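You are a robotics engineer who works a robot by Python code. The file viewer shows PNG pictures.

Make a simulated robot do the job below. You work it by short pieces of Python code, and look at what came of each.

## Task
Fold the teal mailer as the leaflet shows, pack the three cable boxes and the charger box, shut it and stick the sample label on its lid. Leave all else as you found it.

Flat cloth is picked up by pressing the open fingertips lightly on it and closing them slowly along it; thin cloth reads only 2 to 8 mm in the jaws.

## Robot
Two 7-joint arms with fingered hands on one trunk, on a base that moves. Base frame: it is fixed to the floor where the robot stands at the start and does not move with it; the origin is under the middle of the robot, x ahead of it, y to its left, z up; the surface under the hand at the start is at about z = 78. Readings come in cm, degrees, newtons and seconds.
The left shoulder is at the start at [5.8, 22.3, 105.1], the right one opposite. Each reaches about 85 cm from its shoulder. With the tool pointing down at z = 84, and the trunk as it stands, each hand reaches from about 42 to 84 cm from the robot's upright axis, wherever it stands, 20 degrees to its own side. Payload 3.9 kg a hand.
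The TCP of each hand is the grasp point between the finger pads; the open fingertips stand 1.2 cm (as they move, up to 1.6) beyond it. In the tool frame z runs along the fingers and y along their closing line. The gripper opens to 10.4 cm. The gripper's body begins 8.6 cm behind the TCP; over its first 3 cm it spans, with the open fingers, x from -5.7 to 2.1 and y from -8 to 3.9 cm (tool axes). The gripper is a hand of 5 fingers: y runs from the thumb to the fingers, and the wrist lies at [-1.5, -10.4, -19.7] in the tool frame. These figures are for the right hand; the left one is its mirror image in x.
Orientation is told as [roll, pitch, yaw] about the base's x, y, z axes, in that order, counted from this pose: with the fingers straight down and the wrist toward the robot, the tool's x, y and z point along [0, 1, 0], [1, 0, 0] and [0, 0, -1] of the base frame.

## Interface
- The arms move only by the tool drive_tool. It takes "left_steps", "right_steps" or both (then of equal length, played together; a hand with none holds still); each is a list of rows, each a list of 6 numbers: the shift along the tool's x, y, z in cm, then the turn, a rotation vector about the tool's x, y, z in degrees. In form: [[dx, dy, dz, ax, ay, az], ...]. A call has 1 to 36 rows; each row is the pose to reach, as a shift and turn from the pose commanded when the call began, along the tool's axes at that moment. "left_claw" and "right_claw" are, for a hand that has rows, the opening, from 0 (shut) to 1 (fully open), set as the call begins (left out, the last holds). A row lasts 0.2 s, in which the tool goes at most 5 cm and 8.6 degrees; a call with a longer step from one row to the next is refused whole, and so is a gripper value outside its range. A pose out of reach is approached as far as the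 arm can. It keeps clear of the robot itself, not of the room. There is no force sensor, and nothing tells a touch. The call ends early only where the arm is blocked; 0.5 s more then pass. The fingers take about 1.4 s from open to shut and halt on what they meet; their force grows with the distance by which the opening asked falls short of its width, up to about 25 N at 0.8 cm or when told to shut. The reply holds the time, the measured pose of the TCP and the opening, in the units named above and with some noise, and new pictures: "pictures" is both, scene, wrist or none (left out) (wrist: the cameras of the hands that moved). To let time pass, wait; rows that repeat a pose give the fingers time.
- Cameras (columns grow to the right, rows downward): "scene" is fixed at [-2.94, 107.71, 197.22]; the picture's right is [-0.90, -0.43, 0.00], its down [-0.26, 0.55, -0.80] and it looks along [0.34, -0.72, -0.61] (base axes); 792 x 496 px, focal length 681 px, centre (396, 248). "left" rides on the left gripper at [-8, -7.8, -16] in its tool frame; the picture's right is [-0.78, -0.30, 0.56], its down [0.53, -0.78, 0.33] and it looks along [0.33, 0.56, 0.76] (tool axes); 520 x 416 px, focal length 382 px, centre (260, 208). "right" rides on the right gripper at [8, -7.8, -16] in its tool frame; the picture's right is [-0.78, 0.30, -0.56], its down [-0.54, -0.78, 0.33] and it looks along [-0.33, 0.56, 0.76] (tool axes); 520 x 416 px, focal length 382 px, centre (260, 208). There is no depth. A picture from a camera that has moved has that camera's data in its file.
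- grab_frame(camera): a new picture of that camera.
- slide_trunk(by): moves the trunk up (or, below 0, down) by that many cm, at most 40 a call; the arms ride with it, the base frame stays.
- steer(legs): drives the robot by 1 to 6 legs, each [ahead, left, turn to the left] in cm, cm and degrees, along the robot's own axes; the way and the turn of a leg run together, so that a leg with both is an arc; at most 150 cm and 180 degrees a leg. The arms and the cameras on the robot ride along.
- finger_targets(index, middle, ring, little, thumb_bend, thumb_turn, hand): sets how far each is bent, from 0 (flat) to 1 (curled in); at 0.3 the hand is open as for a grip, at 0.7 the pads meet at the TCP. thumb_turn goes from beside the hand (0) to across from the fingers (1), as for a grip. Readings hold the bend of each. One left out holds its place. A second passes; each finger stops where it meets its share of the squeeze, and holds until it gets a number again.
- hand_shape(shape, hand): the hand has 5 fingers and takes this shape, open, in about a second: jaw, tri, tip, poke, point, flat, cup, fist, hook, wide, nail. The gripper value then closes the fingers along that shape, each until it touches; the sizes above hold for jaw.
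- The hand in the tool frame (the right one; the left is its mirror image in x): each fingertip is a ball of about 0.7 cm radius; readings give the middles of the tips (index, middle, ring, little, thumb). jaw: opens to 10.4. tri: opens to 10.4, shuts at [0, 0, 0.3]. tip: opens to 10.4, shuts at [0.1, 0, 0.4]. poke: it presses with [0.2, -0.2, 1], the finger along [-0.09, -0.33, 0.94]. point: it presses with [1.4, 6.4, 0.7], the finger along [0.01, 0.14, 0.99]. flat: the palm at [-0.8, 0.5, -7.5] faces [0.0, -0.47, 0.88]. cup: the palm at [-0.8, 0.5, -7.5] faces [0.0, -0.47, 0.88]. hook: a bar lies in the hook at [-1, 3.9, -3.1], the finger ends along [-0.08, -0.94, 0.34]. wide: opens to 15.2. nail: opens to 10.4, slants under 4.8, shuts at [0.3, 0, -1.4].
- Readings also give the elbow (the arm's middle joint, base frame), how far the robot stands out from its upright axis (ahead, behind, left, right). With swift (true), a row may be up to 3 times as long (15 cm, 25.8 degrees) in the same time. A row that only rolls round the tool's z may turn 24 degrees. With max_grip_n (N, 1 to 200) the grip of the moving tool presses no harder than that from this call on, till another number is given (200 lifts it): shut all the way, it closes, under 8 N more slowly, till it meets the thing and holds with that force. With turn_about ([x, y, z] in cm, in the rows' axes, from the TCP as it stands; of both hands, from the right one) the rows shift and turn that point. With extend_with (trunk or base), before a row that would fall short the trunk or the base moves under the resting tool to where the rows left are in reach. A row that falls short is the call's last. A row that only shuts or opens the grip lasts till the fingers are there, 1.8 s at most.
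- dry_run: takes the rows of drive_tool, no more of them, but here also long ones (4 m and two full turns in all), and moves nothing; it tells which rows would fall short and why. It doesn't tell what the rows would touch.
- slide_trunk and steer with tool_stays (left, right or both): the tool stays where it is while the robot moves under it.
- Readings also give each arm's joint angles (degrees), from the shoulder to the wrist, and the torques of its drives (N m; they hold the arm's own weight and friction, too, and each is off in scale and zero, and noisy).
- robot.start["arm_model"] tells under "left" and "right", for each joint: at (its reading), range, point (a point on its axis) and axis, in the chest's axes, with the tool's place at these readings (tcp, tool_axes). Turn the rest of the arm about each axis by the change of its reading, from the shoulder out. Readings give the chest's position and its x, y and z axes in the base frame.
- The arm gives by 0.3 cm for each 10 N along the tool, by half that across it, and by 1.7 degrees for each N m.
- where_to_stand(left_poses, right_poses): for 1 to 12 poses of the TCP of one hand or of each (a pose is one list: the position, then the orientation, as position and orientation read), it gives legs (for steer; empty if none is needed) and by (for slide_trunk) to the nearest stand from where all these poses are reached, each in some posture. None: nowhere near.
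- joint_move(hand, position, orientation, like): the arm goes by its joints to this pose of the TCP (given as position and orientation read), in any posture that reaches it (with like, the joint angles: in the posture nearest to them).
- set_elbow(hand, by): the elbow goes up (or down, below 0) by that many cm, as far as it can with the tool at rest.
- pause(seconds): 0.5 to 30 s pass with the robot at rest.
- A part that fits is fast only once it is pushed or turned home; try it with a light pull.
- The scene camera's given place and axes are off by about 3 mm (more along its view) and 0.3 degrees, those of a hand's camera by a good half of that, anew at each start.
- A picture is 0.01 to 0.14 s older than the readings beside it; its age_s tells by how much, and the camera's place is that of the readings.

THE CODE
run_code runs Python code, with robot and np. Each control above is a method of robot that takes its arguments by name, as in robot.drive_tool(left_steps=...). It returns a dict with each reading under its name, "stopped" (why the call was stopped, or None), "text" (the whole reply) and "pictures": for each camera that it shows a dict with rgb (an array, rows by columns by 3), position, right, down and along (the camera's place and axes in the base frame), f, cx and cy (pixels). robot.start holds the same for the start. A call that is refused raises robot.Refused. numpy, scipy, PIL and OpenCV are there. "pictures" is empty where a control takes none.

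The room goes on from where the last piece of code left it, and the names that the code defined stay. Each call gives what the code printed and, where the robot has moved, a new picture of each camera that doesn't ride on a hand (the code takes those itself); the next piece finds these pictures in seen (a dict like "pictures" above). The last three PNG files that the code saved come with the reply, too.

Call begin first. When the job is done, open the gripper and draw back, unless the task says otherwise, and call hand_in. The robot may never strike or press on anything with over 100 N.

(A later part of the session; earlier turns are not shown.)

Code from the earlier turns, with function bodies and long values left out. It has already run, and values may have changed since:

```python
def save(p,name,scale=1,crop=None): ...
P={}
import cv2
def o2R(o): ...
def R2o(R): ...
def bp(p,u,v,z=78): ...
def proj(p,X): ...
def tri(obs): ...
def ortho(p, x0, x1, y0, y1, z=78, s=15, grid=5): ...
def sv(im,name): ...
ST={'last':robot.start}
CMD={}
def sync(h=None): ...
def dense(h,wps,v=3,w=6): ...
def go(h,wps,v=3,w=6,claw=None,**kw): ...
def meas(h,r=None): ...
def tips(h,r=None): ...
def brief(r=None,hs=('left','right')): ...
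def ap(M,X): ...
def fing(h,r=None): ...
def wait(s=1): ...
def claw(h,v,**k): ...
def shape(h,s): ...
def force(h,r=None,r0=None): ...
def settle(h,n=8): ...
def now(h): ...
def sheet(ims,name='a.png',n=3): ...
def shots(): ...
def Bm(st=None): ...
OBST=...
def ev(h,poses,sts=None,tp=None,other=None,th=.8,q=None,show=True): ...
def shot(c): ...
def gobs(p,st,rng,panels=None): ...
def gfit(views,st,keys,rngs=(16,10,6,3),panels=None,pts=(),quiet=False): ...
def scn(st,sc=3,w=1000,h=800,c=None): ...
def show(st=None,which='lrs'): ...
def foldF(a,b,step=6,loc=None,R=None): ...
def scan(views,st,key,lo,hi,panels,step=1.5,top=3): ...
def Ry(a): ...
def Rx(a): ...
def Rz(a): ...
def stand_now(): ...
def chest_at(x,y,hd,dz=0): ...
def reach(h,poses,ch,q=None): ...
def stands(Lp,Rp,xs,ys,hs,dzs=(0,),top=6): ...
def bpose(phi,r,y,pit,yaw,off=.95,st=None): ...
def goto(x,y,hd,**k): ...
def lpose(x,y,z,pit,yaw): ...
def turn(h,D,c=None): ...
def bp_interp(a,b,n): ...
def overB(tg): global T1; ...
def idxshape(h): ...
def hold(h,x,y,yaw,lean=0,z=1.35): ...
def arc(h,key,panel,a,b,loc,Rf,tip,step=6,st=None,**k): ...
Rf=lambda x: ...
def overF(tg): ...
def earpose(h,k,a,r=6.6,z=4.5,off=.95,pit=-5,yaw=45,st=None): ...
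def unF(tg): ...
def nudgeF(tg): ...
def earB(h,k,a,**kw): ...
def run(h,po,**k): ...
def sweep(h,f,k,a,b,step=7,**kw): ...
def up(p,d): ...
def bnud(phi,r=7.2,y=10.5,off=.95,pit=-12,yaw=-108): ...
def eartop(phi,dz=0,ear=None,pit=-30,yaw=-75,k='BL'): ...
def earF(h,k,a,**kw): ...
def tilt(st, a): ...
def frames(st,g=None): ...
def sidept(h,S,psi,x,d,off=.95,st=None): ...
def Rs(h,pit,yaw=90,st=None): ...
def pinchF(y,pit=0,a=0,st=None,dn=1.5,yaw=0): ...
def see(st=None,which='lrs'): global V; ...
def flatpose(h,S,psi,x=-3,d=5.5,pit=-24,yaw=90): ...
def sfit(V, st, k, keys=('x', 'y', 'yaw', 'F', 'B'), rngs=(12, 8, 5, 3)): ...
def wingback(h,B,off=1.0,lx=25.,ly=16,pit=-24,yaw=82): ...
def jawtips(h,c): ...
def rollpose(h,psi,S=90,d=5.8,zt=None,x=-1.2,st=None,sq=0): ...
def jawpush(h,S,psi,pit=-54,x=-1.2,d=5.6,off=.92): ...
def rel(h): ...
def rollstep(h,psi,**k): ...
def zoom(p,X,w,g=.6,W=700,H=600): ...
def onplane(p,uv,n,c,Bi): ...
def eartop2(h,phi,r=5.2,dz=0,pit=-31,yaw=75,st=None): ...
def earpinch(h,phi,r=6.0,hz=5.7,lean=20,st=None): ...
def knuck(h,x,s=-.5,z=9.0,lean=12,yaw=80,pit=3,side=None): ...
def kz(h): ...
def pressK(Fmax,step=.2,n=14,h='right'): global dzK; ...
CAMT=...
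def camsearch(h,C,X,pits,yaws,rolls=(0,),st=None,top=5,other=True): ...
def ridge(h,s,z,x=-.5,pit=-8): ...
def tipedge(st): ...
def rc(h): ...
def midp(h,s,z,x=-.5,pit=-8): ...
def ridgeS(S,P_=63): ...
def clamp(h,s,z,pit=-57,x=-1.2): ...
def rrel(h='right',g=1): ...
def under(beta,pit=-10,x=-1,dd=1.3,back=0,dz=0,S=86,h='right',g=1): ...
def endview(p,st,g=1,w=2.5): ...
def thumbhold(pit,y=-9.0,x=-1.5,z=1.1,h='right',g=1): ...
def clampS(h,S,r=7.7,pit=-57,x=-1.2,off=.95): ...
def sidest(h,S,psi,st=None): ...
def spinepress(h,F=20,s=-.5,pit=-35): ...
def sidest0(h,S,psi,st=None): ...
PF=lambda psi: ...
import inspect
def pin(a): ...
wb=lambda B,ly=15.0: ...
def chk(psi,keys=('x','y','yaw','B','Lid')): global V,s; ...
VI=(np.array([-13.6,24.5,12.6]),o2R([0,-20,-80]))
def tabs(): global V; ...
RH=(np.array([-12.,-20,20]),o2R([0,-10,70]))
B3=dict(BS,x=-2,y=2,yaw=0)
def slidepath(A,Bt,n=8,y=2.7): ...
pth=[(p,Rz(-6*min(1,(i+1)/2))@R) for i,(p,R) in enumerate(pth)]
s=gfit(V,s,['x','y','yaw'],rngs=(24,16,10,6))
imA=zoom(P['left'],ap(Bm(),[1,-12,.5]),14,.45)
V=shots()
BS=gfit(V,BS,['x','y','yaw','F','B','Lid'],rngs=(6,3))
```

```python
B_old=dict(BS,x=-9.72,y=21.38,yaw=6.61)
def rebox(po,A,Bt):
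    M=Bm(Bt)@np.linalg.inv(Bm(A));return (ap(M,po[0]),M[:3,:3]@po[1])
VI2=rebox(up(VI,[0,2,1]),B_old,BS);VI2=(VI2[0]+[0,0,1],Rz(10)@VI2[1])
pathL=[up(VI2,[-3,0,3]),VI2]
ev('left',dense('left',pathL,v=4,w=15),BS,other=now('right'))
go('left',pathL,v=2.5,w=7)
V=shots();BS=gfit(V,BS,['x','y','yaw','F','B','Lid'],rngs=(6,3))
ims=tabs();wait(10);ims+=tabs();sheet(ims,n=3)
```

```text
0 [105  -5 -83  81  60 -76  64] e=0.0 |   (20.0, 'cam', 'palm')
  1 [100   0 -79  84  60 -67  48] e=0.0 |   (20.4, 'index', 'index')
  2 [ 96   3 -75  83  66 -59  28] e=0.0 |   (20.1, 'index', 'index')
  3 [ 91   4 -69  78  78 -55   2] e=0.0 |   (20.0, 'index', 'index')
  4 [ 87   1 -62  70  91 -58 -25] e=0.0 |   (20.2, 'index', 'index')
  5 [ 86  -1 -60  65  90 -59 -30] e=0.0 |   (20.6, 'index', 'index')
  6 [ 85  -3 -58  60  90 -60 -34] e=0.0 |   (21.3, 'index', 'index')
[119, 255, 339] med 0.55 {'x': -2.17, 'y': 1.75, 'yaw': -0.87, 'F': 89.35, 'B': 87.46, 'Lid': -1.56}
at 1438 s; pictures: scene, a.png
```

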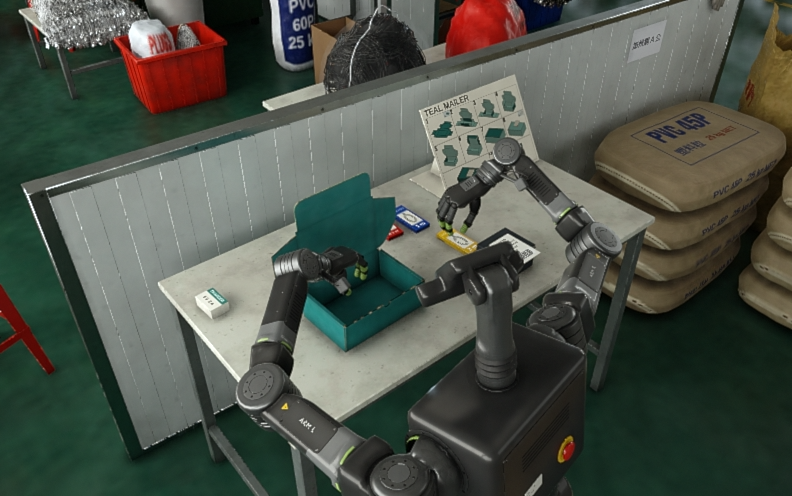

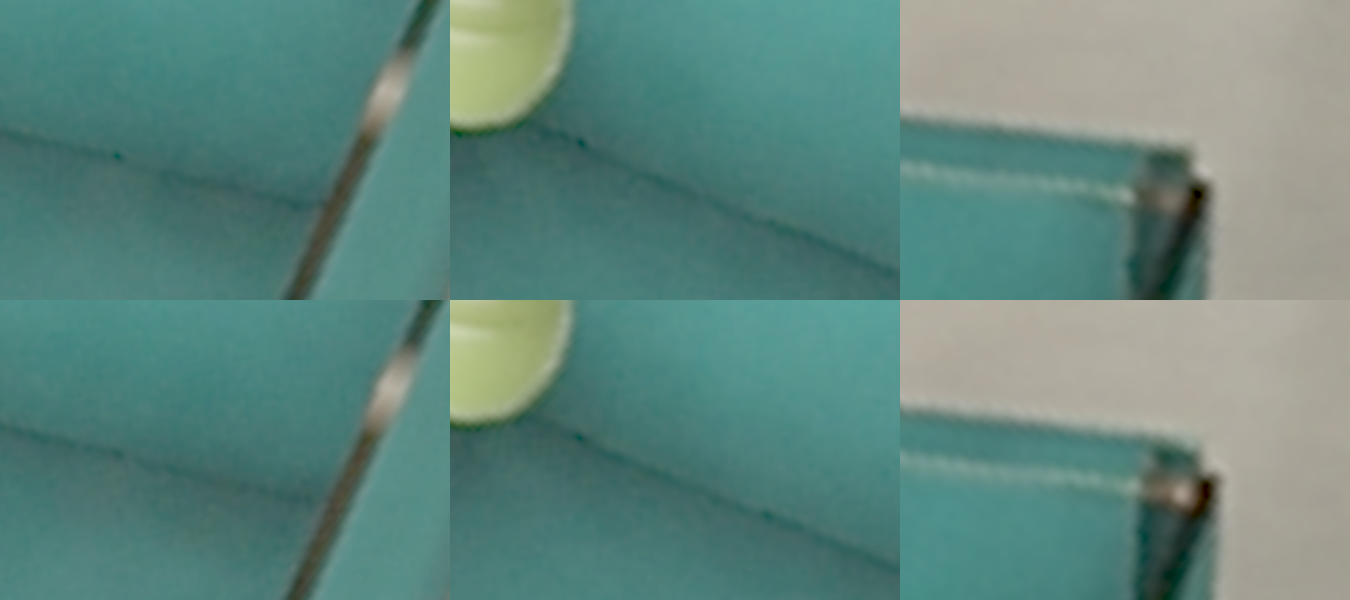

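```python
LH=(np.array([-24.,40,22]),o2R([0,0,-10]))
go('left',[up(CMD['left'],[-6,4,5]),LH],v=3,w=8)
Rp=[(np.array([20.,-25.6,1.3]),o2R([0,0,90])),(np.array([20.,-25.6,12]),o2R([0,0,90])),(np.array([18.,-34,1.3]),o2R([0,0,90])),(np.array([1.,-36.5,1.3]),o2R([0,0,90])),(np.array([-2.,-20,16]),o2R([0,0,90])),(np.array([-2.,-2,16]),o2R([0,0,90])),(np.array([-2.,-2,1.5]),o2R([0,0,90]))]
stands(None,Rp,[-52,-48.5],[-25,-15,-5],[0,10,20,30,40],top=10)
print(robot.start['text'][:1500])
```

```text
(28.3, -48.5, -25, 20, 0, 99, 28)
(27.0, -52, -25, 30, 0, 99, 27)
(24.2, -48.5, -15, 20, 0, 99, 24)
(23.5, -52, -25, 40, 0, 99, 23)
(23.3, -48.5, -25, 30, 0, 99, 23)
(22.8, -52, -15, 30, 0, 99, 23)
(21.8, -52, -15, 40, 0, 99, 22)
(20.8, -48.5, -5, 30, 0, 99, 21)
(19.6, -48.5, -15, 30, 0, 99, 20)
(18.4, -48.5, -5, 20, 0, 99, 18)
time: 0.0
left_position: [50.01, -6.0, 102.8]
left_orientation: [0.0, 0.1, -0.1]
left_opening: 10.36
left_shape: jaw
left_bend: [0.3, 0.3, 0.3, 0.3, 0.3, 0.97]
left_fingertips: [[-0.59, 5.73, 0.31], [1.17, 5.87, 0.31], [2.78, 6.02, 0.0], [4.3, 5.64, -1.92], [0.02, -5.89, 0.21]]
left_joint angles: [102.1, 2.4, -60.2, 92.8, 53.1, -114.5, 72.7]
left_joint torques: [15.29, 0.22, 5.86, 0.41, -0.67, 0.22, -0.06]
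left_elbow: [38.43, 21.86, 107.55]
right_position: [35.59, -33.88, 103.98]
right_orientation: [0.1, 0.1, 0.0]
right_opening: 10.33
right_shape: jaw
right_bend: [0.3, 0.3, 0.3, 0.3, 0.3, 0.97]
right_fingertips: [[0.61, 5.71, 0.28], [-1.16, 5.92, 0.41], [-2.81, 5.88, 0.04], [-4.27, 5.62, -1.92], [-0.02, -5.92, 0.24]]
right_joint angles: [40.1, 117.6, -0.8, 131.0, 106.8, -66.6, 38.9]
right_joint torques: [3.57, 8.61, 4.86, -3.06, -0.66, 0.62, 0.04]
right_elbow: [-0.26, -51.14, 119.05]
trunk travel left (down, up): [-17.5, 21.6]
robot x, y, heading: [-0.13, -0.14, 0.1]
stands out: [57.6, 42.4, 28.8, 59.6]
chest position: [1.94, -0.14, 105.59]
chest axes: [[0.9859, 0.0003, -0.1675], [0.0, 1.0, 0.002], [0.1675, -0.002, 0.9859]]
at 1441 s; pictures: scene
```

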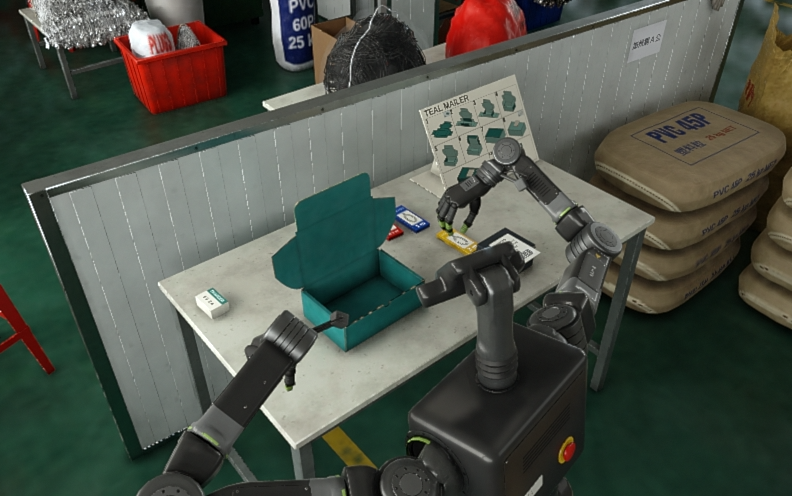

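```python
RH=(np.array([-20.,-2,24]),o2R([0,0,60]))
ev('right',dense('right',[RH],v=6,w=15),BS,other=now('left'))
go('right',[RH],v=3,claw=.75,max_grip_n=200)
r=goto(-57,-18,6.3);sync('left');sync('right');print(stand_now(),r['stopped'])
r=goto(-57,-18,27);sync('left');sync('right');print(stand_now(),r['stopped'])
brief()
```

```text
0 [ 73  79 -39  87 119 -88 -49] e=0.0 |   (47.7, 'palm', 'cam')
  1 [ 74  79 -38  99 116 -84 -36] e=0.0 |   (42.6, 'palm', 'cam')
  2 [ 79  77 -39 108 112 -84 -22] e=0.0 |   (37.4, 'palm', 'cam')
  3 [ 86  73 -43 115 108 -86  -8] e=0.0 |   (32.3, 'palm', 'cam')
robot at [-56.95 -17.78   0.  ] 6.4
[-56.95 -17.78   6.4 ] None
robot at [-56.69 -17.2    0.  ] 27.1
[-56.69 -17.2   27.1 ] None
t=1447.2 
 l p=[-26.53  14.84  21.99] o=[-0.1  0.  10.9] op=3.67 err=[0. 0. 0.] aerr=0.0 j=[116  55 -78 131  82 -84  61] el=[-57  36  34]
 r p=[ -7.74 -23.24  24.12] o=[ 0.2 -0.1 81. ] op=7.67 err=[0. 0. 0.] aerr=0.0 j=[ 83  72 -39 115 107 -88  -7] el=[-18 -57  27]
at 1447 s; pictures: scene
```

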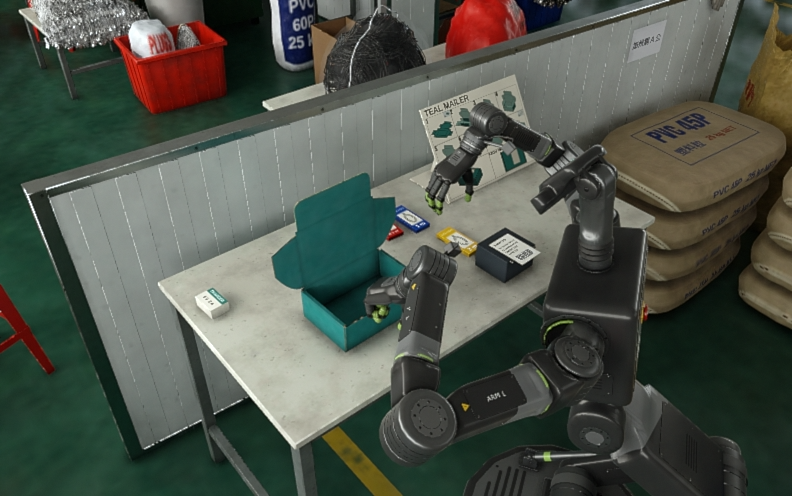

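```python
r=goto(-51.5,-18,27);sync('left');sync('right');print(stand_now(),r['stopped'])
V=shots()
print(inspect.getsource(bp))
for u in [(446,203),(540,160),(410,178)]: print(u,bp(P['scene'],u,0))
for u,z in [((419,112),22),((514,75),22),((419,112),26),((514,75),26)]: print(u,z,bp(P['scene'],u,z))
save(P['right'],'r.png',2)
```

```text
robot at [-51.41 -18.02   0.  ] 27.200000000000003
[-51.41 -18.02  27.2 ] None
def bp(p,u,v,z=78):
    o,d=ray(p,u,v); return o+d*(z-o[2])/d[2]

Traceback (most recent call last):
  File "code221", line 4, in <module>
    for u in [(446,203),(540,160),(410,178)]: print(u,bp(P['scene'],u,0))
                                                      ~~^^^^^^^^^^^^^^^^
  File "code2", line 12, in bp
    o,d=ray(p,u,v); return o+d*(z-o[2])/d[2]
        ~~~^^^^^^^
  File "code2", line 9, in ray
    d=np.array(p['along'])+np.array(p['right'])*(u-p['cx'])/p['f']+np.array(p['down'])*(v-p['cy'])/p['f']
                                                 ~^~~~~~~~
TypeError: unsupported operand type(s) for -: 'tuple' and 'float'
at 1449 s; pictures: scene
```

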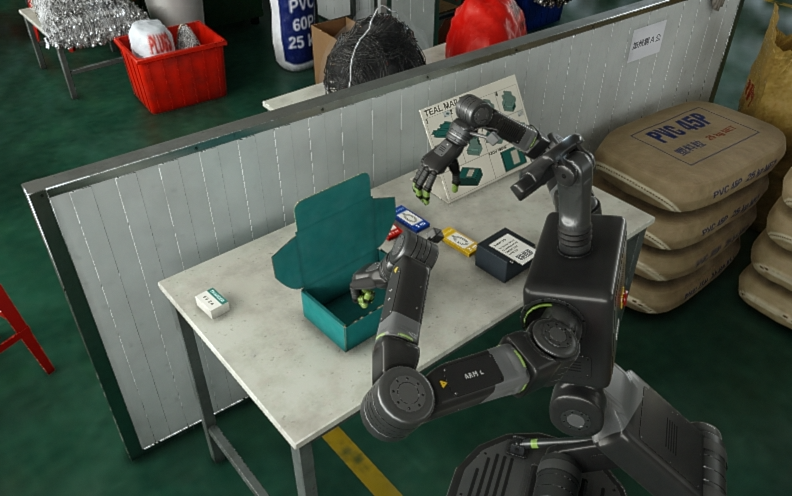

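```python
for u in [(446,203),(540,160),(410,178)]: print(u,bp(P['scene'],*u,0))
for u,z in [((419,112),22),((514,75),22),((419,112),26),((514,75),26)]: print(u,z,bp(P['scene'],*u,z))
save(P['right'],'r.png',2);brief()
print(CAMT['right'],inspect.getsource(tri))
```

```text
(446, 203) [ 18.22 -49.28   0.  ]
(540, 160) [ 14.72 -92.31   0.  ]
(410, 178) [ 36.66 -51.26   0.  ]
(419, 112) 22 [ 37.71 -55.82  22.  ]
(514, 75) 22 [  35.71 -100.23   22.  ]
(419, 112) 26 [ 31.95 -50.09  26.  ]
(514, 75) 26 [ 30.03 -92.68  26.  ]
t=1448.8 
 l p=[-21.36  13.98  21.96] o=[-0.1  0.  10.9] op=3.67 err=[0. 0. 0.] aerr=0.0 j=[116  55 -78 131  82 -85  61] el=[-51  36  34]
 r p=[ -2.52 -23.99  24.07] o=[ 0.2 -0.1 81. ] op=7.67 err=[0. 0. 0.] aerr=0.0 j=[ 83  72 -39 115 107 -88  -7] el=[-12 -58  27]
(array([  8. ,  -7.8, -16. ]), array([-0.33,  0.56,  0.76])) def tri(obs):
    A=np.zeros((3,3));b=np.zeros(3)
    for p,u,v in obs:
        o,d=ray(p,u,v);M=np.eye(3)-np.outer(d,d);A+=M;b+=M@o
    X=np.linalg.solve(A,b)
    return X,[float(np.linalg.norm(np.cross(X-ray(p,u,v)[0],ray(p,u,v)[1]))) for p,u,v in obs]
at 1449 s; pictures: r.png
```

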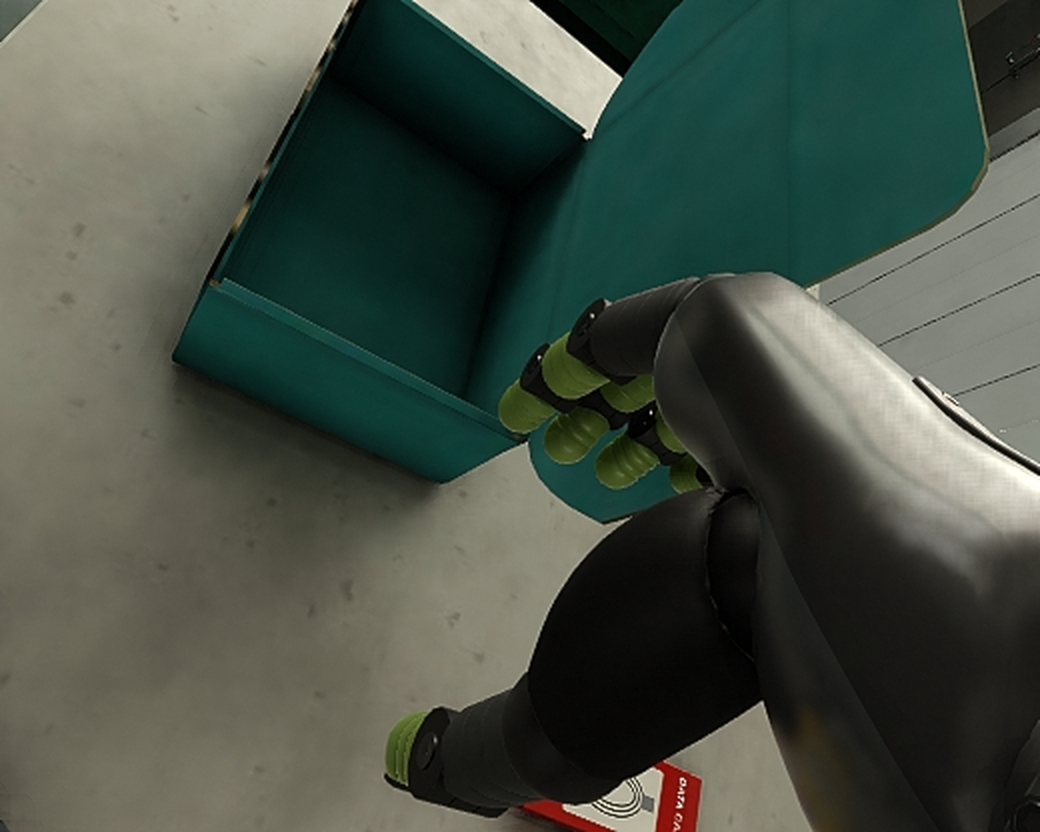

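```python
for i,(z0,z1) in enumerate([(0,6),(6,12),(12,18),(18,27)]):
    OBST['leaf%d'%i]=((16.5+.49*z0,-95,z0),(38,-49,z1))
V1=(np.array([6.,-37,15]),o2R([0,0,20]))
ev('right',dense('right',[(np.array([-2.,-30,22]),o2R([0,0,55])),V1],v=6,w=15),BS)
go('right',[(np.array([-2.,-30,22]),o2R([0,0,55])),V1],v=3,w=8)
pA=shot('right');save(pA,'r.png',2);sv(ortho(pA,-10,35,-45,-15,z=1.8,s=25),'o.png')
```

```text
0 [ 81  81 -40 120 105 -82   1] e=0.0 |   
  1 [ 77  90 -39 125 101 -77  10] e=0.0 |   
  2 [ 71  95 -40 124  94 -71  17] e=0.0 |   
  3 [ 66  97 -41 123  86 -67  26] e=0.0 |   
  4 [ 61  98 -42 121  78 -66  37] e=0.0 |
at 1452 s; pictures: scene, r.png, o.png
```

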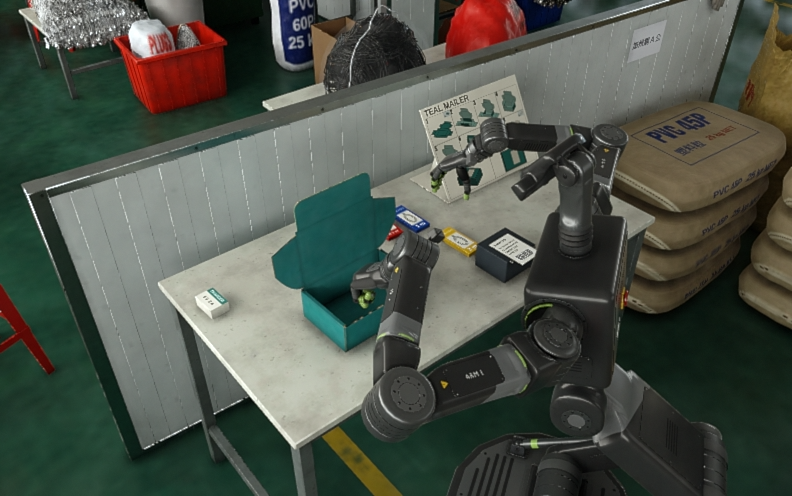

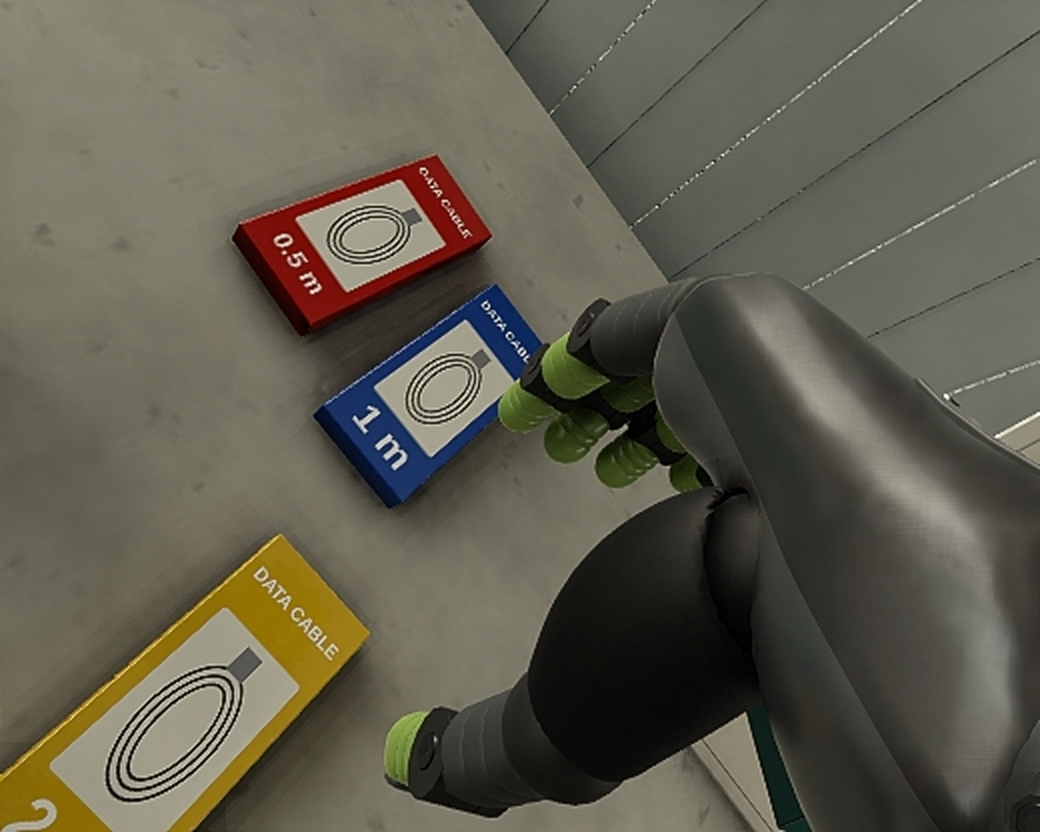

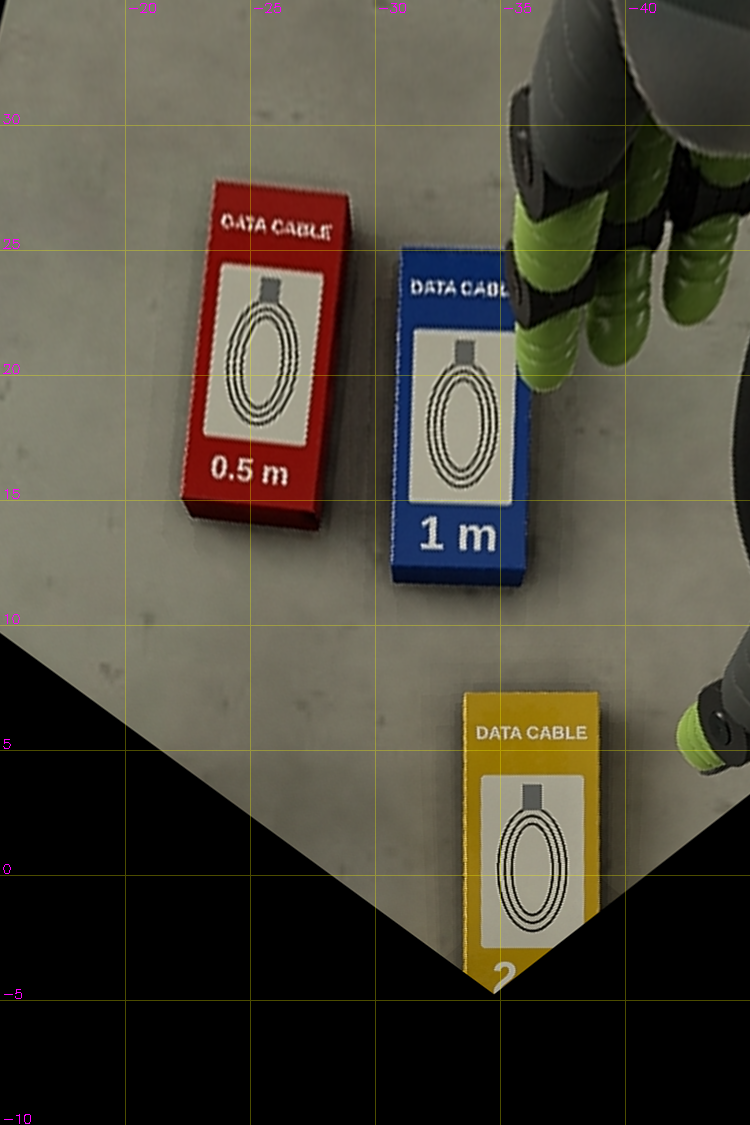

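```python
CB={'red':(21.55,-25.5,-6.2),'blue':(19.0,-33.55,-2.),'yellow':(1.0,-36.35,0.)}
for k in CB: OBST.pop(k)
def cpose(x,y,yaw,z): return (np.array([x,y,z],float),o2R([0,0,90+yaw]))
def boxov(p,L,sc=2):
    im=cv2.resize(np.asarray(p['rgb']).astype(np.uint8),None,fx=sc,fy=sc,interpolation=cv2.INTER_CUBIC)
    for (x,y,yaw,z,a,b) in L:
        X=np.array([[a,b,0],[a,-b,0],[-a,-b,0],[-a,b,0]])@Rz(yaw).T+[x,y,z]
        for i in range(4):
            for u in proj(p,X[i]+(X[(i+1)%4]-X[i])*np.linspace(0,1,25)[:,None]): cv2.circle(im,(int(u[0]*sc),int(u[1]*sc)),1,(0,255,255),-1)
    return im
shape('right','tri');claw('right',.64);settle('right');fing('right')
x,y,yw=CB['red']
W=[(np.array([13.,-31,12]),o2R([0,0,55])),cpose(x,y,yw,9),cpose(x,y,yw,4)]
ev('right',dense('right',W+[cpose(x,y,yw,1.3)],v=5,w=15),BS,th=2)
go('right',W,v=2.5,w=7)
p=shot('right');sv(boxov(p,[(*CB[k],1.4,6.45,2.75) for k in CB]),'r.png');brief();print(tips('right'))
```

```text
right tri op 6.61 bend [0.45, 0.44, 0.95, 0.96, 0.45, 0.99] tips [[0.78, 4.08, 0.42], [-0.84, 4.01, 0.37], [-2.55, -0.74, -5.53], [-3.71, -0.72, -6.29], [-0.03, -4.1, 0.34]]
  0 [ 65  91 -46 114  82 -64  21] e=0.0 |   
  1 [ 65  84 -45 106  87 -65   5] e=0.0 |   
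  2 [ 66  76 -44  96  91 -68 -12] e=0.0 |   
  3 [ 69  67 -44  84  93 -73 -26] e=0.0 |   
  4 [ 74  58 -45  70  94 -79 -41] e=0.0 |   
  5 [ 80  48 -46  52  93 -85 -58] e=0.0 |   
  6 [ 74  47 -44  51  92 -81 -61] e=0.0 |   
  7 [ 71  46 -42  50  91 -80 -63] e=0.0 |  table/thumbtip:0.2 table/indextip:0.2 table/middle:1.9 table/middletip:0.2 table/index:1.8 
t=1457.6 
 l p=[-21.32  13.99  21.96] o=[-0.1  0.  10.9] op=3.67 err=[0.04 0.01 0.  ] aerr=0.0 j=[116  55 -78 131  82 -85  62] el=[-52  36  35]
 r p=[ 21.77 -25.39   4.02] o=[-0.2 -0.1 83.6] op=6.61 err=[0.22 0.11 0.02] aerr=0.3 j=[ 76  48 -49  52  96 -79 -61] el=[ -7 -47  20]
[[ 21.45 -21.25   3.6 ]
 [ 23.05 -21.5    3.66]
 [ 24.2  -26.42   9.56]
 [ 25.35 -26.53  10.32]
 [ 21.34 -29.47   3.67]]
at 1458 s; pictures: scene, r.png
```

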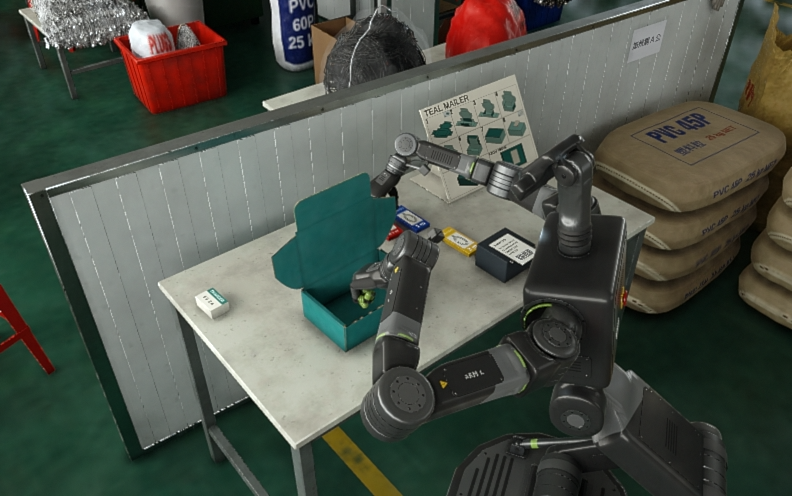

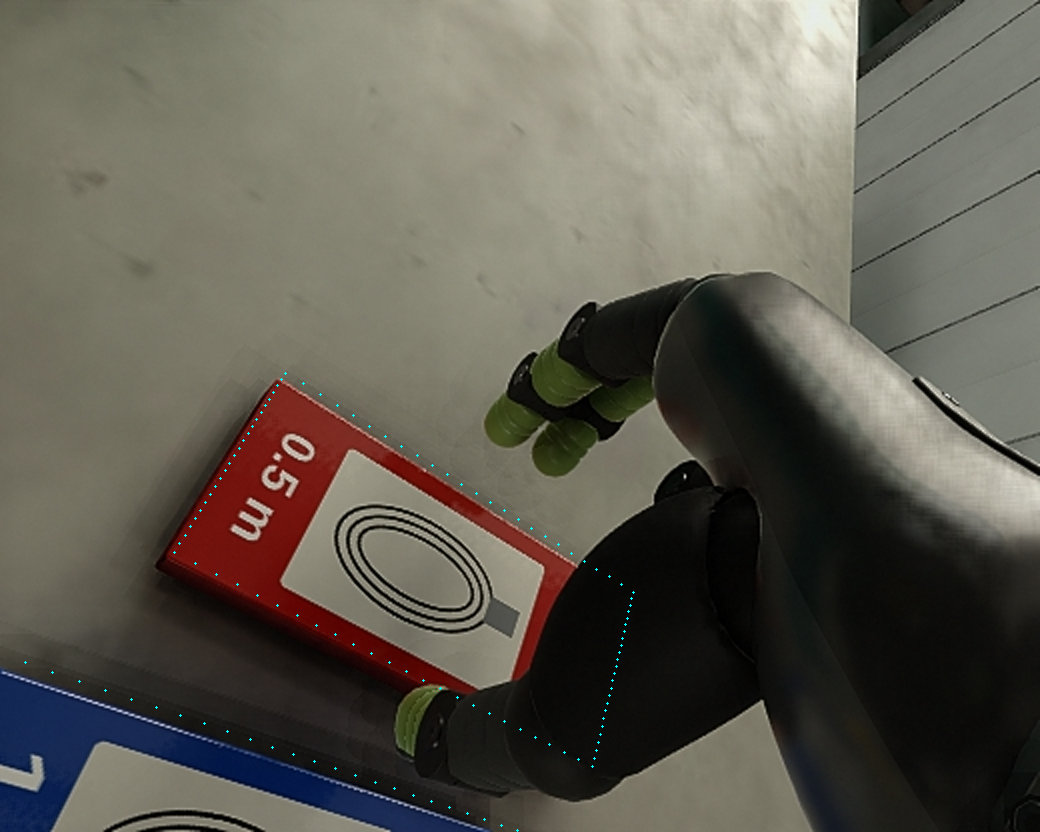

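```python
x,y,yw=21.1,-25.7,-6.2
go('right',[cpose(x,y,yw,2.6),cpose(x,y,yw,1.3)],v=.7);print(tips('right')[[0,1,4]])
claw('right',0,max_grip_n=9);settle('right',4);print(ST['last']['right_opening'],tips('right')[[0,1,4]])
p0=shot('right')
go('right',[cpose(x,y,yw,3),cpose(x,y,yw,6)],v=.8)
p=shot('right');sheet([np.asarray(p0['rgb']),np.asarray(p['rgb'])],n=2);print(ST['last']['right_opening'])
```

```text
[[ 20.71 -21.51   0.87]
 [ 22.31 -21.76   0.93]
 [ 20.61 -29.73   0.94]]
4.96 [[ 20.63 -22.37   0.9 ]
 [ 22.31 -22.64   0.94]
 [ 20.71 -28.93   1.02]]
4.96
at 1465 s; pictures: scene, a.png
```

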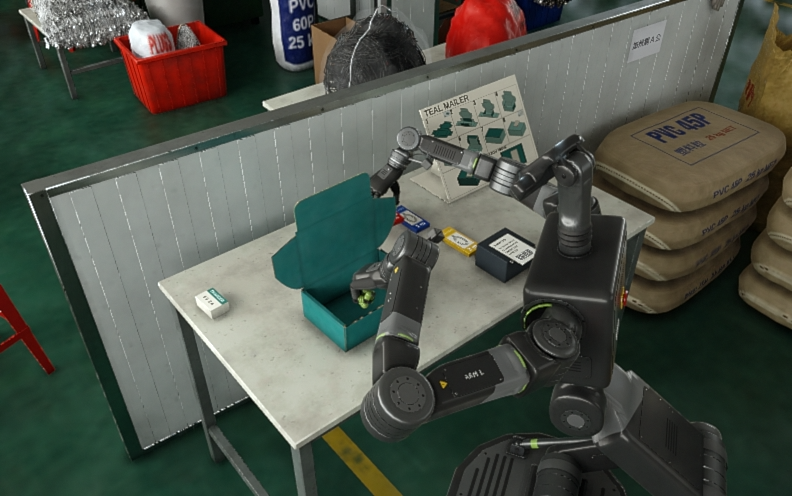

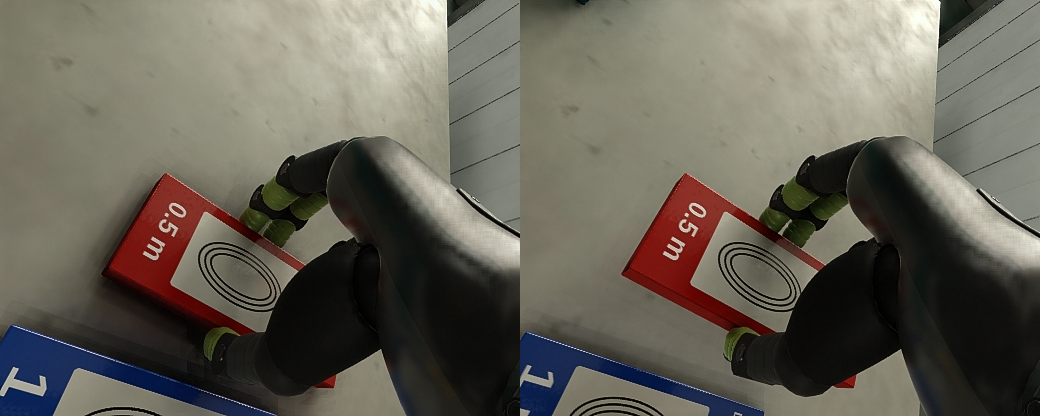

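```python
def inhand(p,u1,u2,ztop):
    a=bp(p,*u1,ztop);b=bp(p,*u2,ztop);t,R=meas('right')
    d=a-b;ang=np.degrees(np.arctan2(d[1],d[0]))-90
    c=(a+b)/2+Rz(ang)@np.array([6.45,0,0]);o=Rz(-(R2o(R)[2]-90))@(c-t)
    print('w %.2f'%np.linalg.norm(d),'off',o,'dyaw %.1f'%(ang-(R2o(R)[2]-90)));return o
off=inhand(p,(166,174),(102.5,273),meas('right')[0][2]+.1)
def bpose(x,y,z,off=(0,0,0)):
    X=ap(Bm(),[x-off[0],y-off[1],z]);return (X,o2R([0,0,90+BS['yaw']]))
W=[cpose(12,-29,-3,11),cpose(-2,-26,0,13),bpose(.3,-14,13,off),bpose(.3,-3.5,13,off),bpose(.3,-3.5,10,off)]
ev('right',dense('right',W+[bpose(.3,-3.5,1.5,off)],v=6,w=15),BS,other=now('left'),th=1.6)
go('right',W,v=2,w=6)
V=shots();BS=gfit(V,BS,['x','y','yaw','F','B','Lid'],rngs=(6,3));show(BS,'r');brief()
```

```text
w 5.58 off [ 0.07 -0.42  0.1 ] dyaw -1.5
  0 [ 73  59 -46  71  99 -82 -52] e=0.0 |   (48.9, 'palm', 'index')
  1 [ 69  67 -44  84 104 -82 -47] e=0.0 |   (46.9, 'palm', 'index')
  2 [ 66  72 -42  96 106 -78 -41] e=0.0 |   (43.4, 'palm', 'index')
  3 [ 63  77 -41 107 108 -75 -35] e=0.0 |   (40.1, 'index', 'index')
  4 [ 61  81 -40 117 109 -71 -30] e=0.0 |   (37.0, 'index', 'index')
  5 [ 66  71 -42 117 101 -74 -21] e=0.0 |   (32.8, 'index', 'index')
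  6 [ 72  63 -48 116  95 -75 -14] e=0.0 |   (28.7, 'palm', 'index')
  7 [ 77  55 -53 113  91 -75  -9] e=0.0 |   (24.6, 'palm', 'index')
  8 [ 81  47 -58 108  87 -74  -5] e=0.0 |   (20.5, 'palm', 'index')
  9 [ 85  38 -62 101  84 -73  -3] e=0.0 |   (17.0, 'palm', 'index')
  10 [ 82  39 -64 102  82 -70  -4] e=0.0 |   (17.6, 'palm', 'index')
  11 [ 77  39 -65 101  78 -66  -5] e=0.0 |   (19.0, 'palm', 'index')
  12 [ 72  39 -66 100  75 -63  -7] e=0.0 | base/middletip:0.2+ base/thumbtip:0.2+ base/indextip:0.2+ table/middletip:0.4 table/thumbtip:0.4 table/indextip:0.4 (21.0, 'palm', 'indextip')
[114, 125, 209] med 0.60 {'x': -2.1, 'y': 1.83, 'yaw': -1.15, 'F': 88.3, 'B': 89.96, 'Lid': -4.61}
t=1472.3 
 l p=[-21.35  14.26  21.93] o=[-0.2  0.  10.9] op=3.67 err=[ 0.01  0.28 -0.03] aerr=0.1 j=[115  55 -78 131  82 -84  62] el=[-52  36  35]
 r p=[-1.98 -1.4  10.05] o=[-0.2 -0.1 89.1] op=4.86 err=[ 0.   -0.06  0.05] aerr=0.2 j=[ 78  37 -59 102  79 -74  -4] el=[ -5 -40  20]
at 1472 s; pictures: scene, r.png
```

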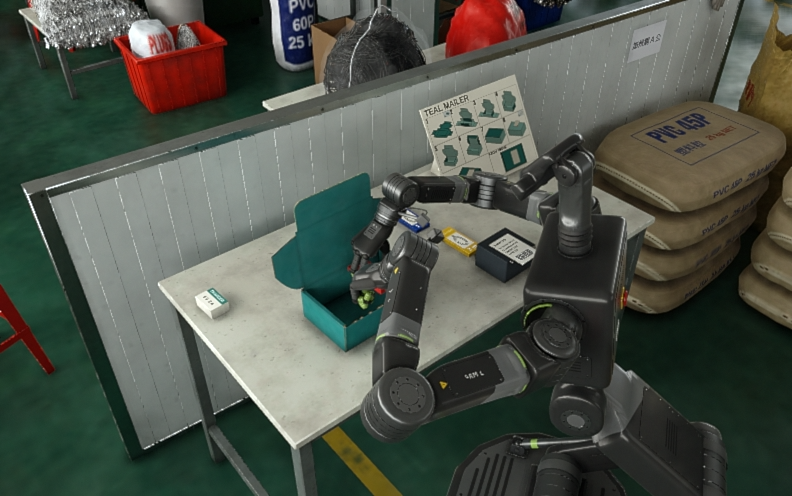

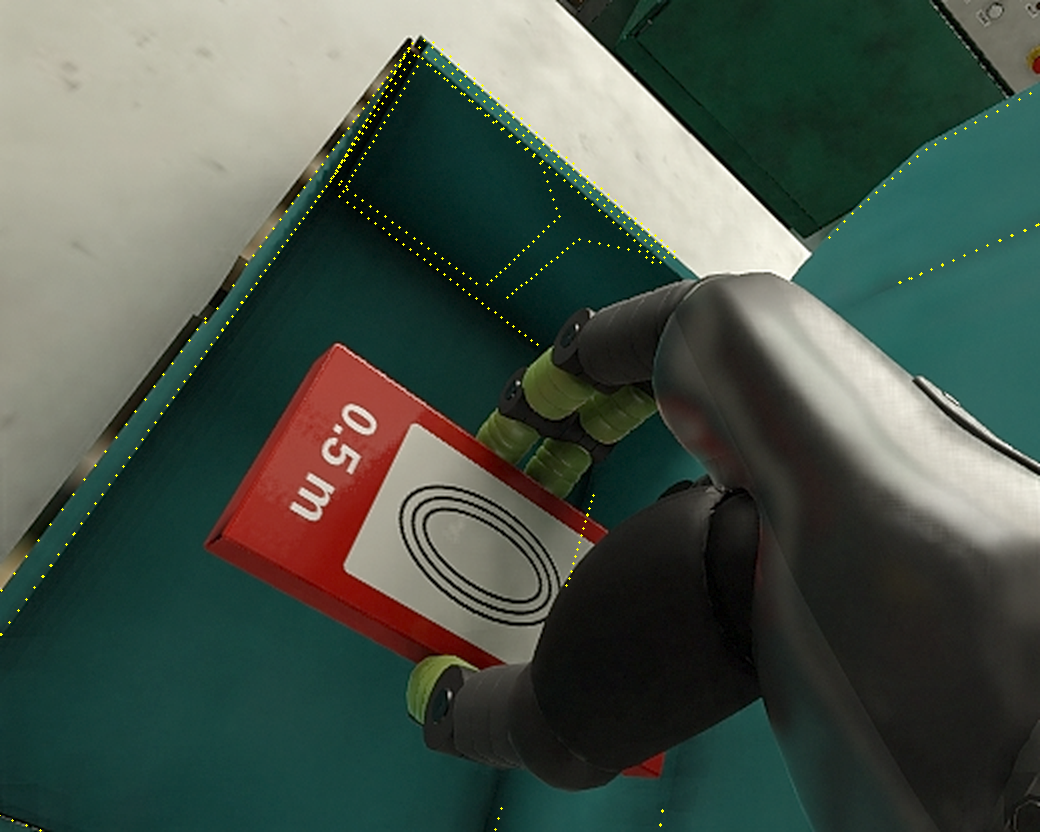

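```python
off=np.array([0.1,0,0])
go('right',[bpose(.3,-3.5,3,off)],v=1.5);r0=ST['last']
go('right',[bpose(.3,-3.5,1.5,off)],v=.5);print(force('right',None,r0))
claw('right',.64);settle('right',3)
go('right',[bpose(.3,-3.5,5,off),bpose(-.5,-4,12,off)],v=1.5)
p=shot('right');X=ap(Bm(),[.3,-3.5,0]);sv(boxov(p,[(X[0],X[1],BS['yaw'],z,6.45,2.75) for z in (.19,1.6)]),'r.png')
```

```text
[0.16 0.49 1.23]
at 1480 s; pictures: scene, r.png
```

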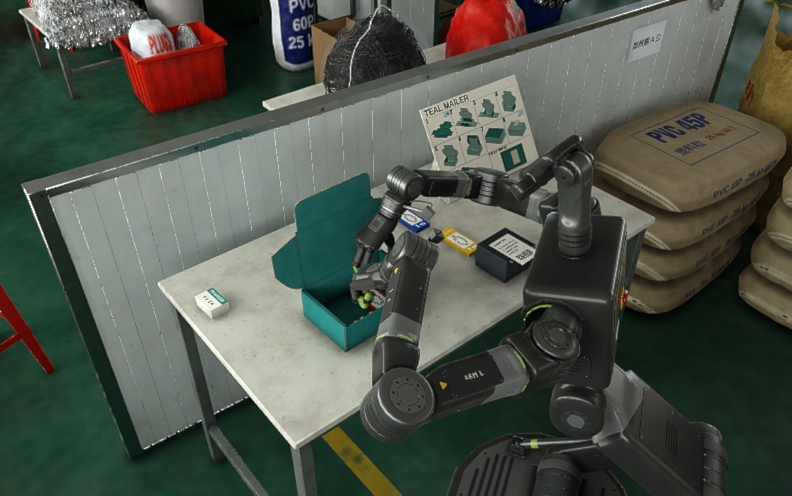

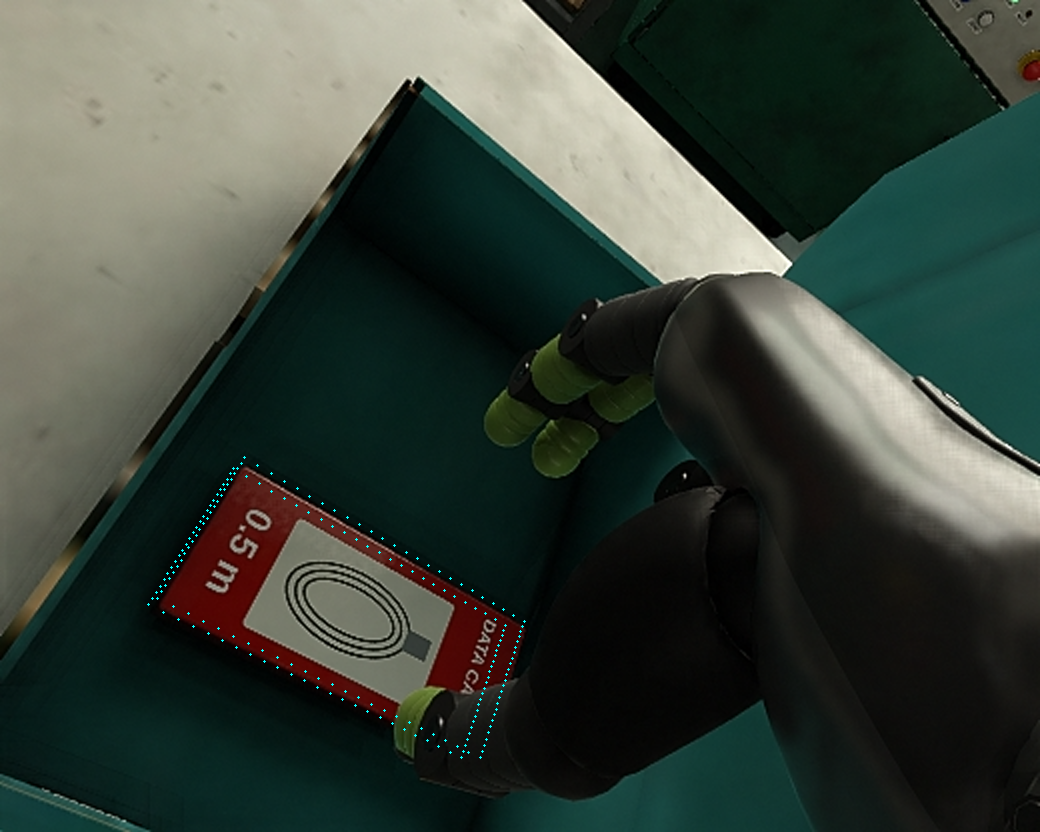

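```python
x,y,yw=18.7,-33.7,-2.
W=[bpose(-.5,-14,13),cpose(-2,-27,0,13),cpose(x-3,y,yw,9),cpose(x,y,yw,4)]
ev('right',dense('right',W+[cpose(x,y,yw,1.3)],v=6,w=15),BS,th=2)
go('right',W,v=2.5,w=7)
p=shot('right');sv(boxov(p,[(x,y,yw,1.4,6.45,2.75)]),'r.png');brief()
```

```text
0 [ 80  48 -57 110  86 -74  -4] e=0.0 |   
  1 [ 78  57 -56 115  92 -73  -8] e=0.0 |   
  2 [ 75  66 -53 117  98 -72 -14] e=0.0 |   
  3 [ 71  75 -49 118 104 -71 -22] e=0.0 |   
  4 [ 65  84 -46 117 111 -69 -32] e=0.0 |   
  5 [ 64  81 -44 107 111 -72 -40] e=0.0 |   
  6 [ 63  76 -43  96 110 -77 -46] e=0.0 |   
  7 [ 65  71 -42  84 107 -81 -53] e=0.0 |   
  8 [ 69  65 -42  69 104 -86 -60] e=0.0 |   
  9 [ 68  58 -42  57 100 -85 -69] e=0.0 |   
  10 [ 65  57 -40  56  99 -83 -71] e=0.0 |  table/thumbtip:0.2 table/indextip:0.3 table/middle:1.9 table/middletip:0.2 table/index:1.8 
t=1485.4 
 l p=[-21.25  14.04  21.82] o=[-0.1  0.  10.9] op=3.67 err=[ 0.1   0.06 -0.14] aerr=0.0 j=[116  55 -78 131  82 -85  61] el=[-51  36  34]
 r p=[ 18.67 -33.78   4.04] o=[ 0.1  0.1 88.2] op=6.65 err=[-0.03 -0.08  0.04] aerr=0.2 j=[ 71  60 -48  59 104 -83 -68] el=[ -9 -53  21]
at 1485 s; pictures: scene, r.png
```

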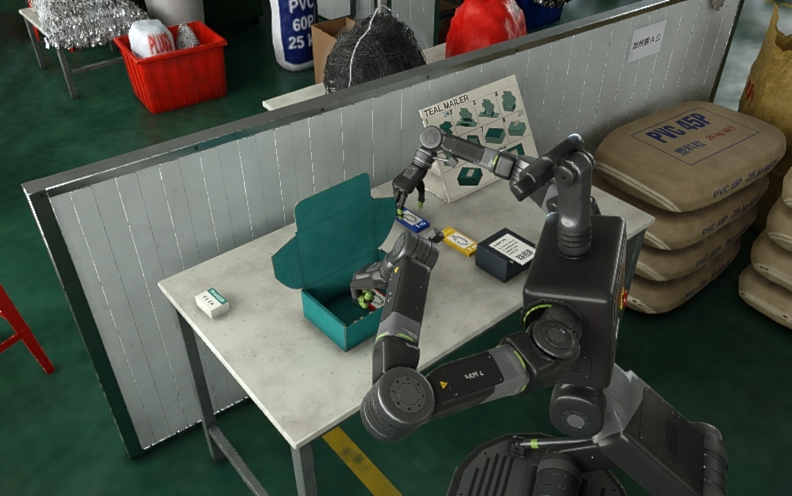

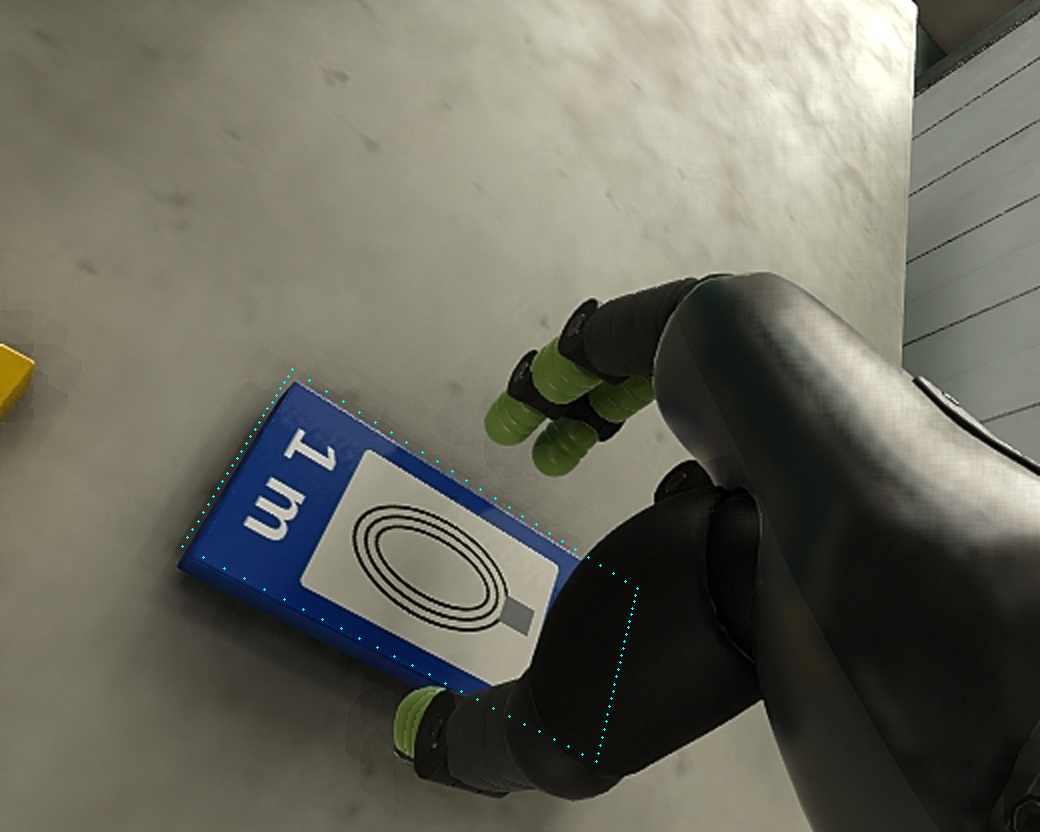

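```python
def grab(x,y,yw):
    go('right',[cpose(x,y,yw,2.6),cpose(x,y,yw,1.3)],v=.7)
    claw('right',0,max_grip_n=9);settle('right',4);print('op',ST['last']['right_opening'])
    go('right',[cpose(x,y,yw,3),cpose(x,y,yw,6)],v=.8);print('op',ST['last']['right_opening'])
    assert 4.4<ST['last']['right_opening']<5.6
    return shot('right')
def setdown(z,dx=.3,dy=-3.5):
    go('right',[bpose(dx,dy,z+1.4,off)],v=1.5);r0=go('right',[bpose(dx,dy,z+.8,off)],v=.3)
    for zz in np.arange(z+.55,z-.5,-.15):
        go('right',[bpose(dx,dy,zz,off)],v=.3);f=force('right',None,r0);print('%.2f'%zz,round(meas('right')[0][2],2),f)
        if f[2]>1.8: break
p=grab(18.8,-33.8,-2)
W=[cpose(10,-31,-2,11),cpose(-2,-26,0,13),bpose(.3,-14,13,off),bpose(.3,-3.5,13,off),bpose(.3,-3.5,10,off)]
go('right',W,v=2,w=6);p1=shot('right')
setdown(2.9)
p2=shot('right');sheet([np.asarray(q['rgb']) for q in (p,p1,p2)],n=3)
```

```text
op 4.85
op 4.85
3.45 3.51 [-0.09 -0.12 -0.2 ]
3.30 3.42 [-0.47  0.06 -0.1 ]
3.15 3.29 [-0.2  -0.67  0.66]
3.00 3.08 [-0.29 -0.22  0.76]
2.85 3.03 [-0.56 -0.15  3.61]
at 1504 s; pictures: scene, a.png
```

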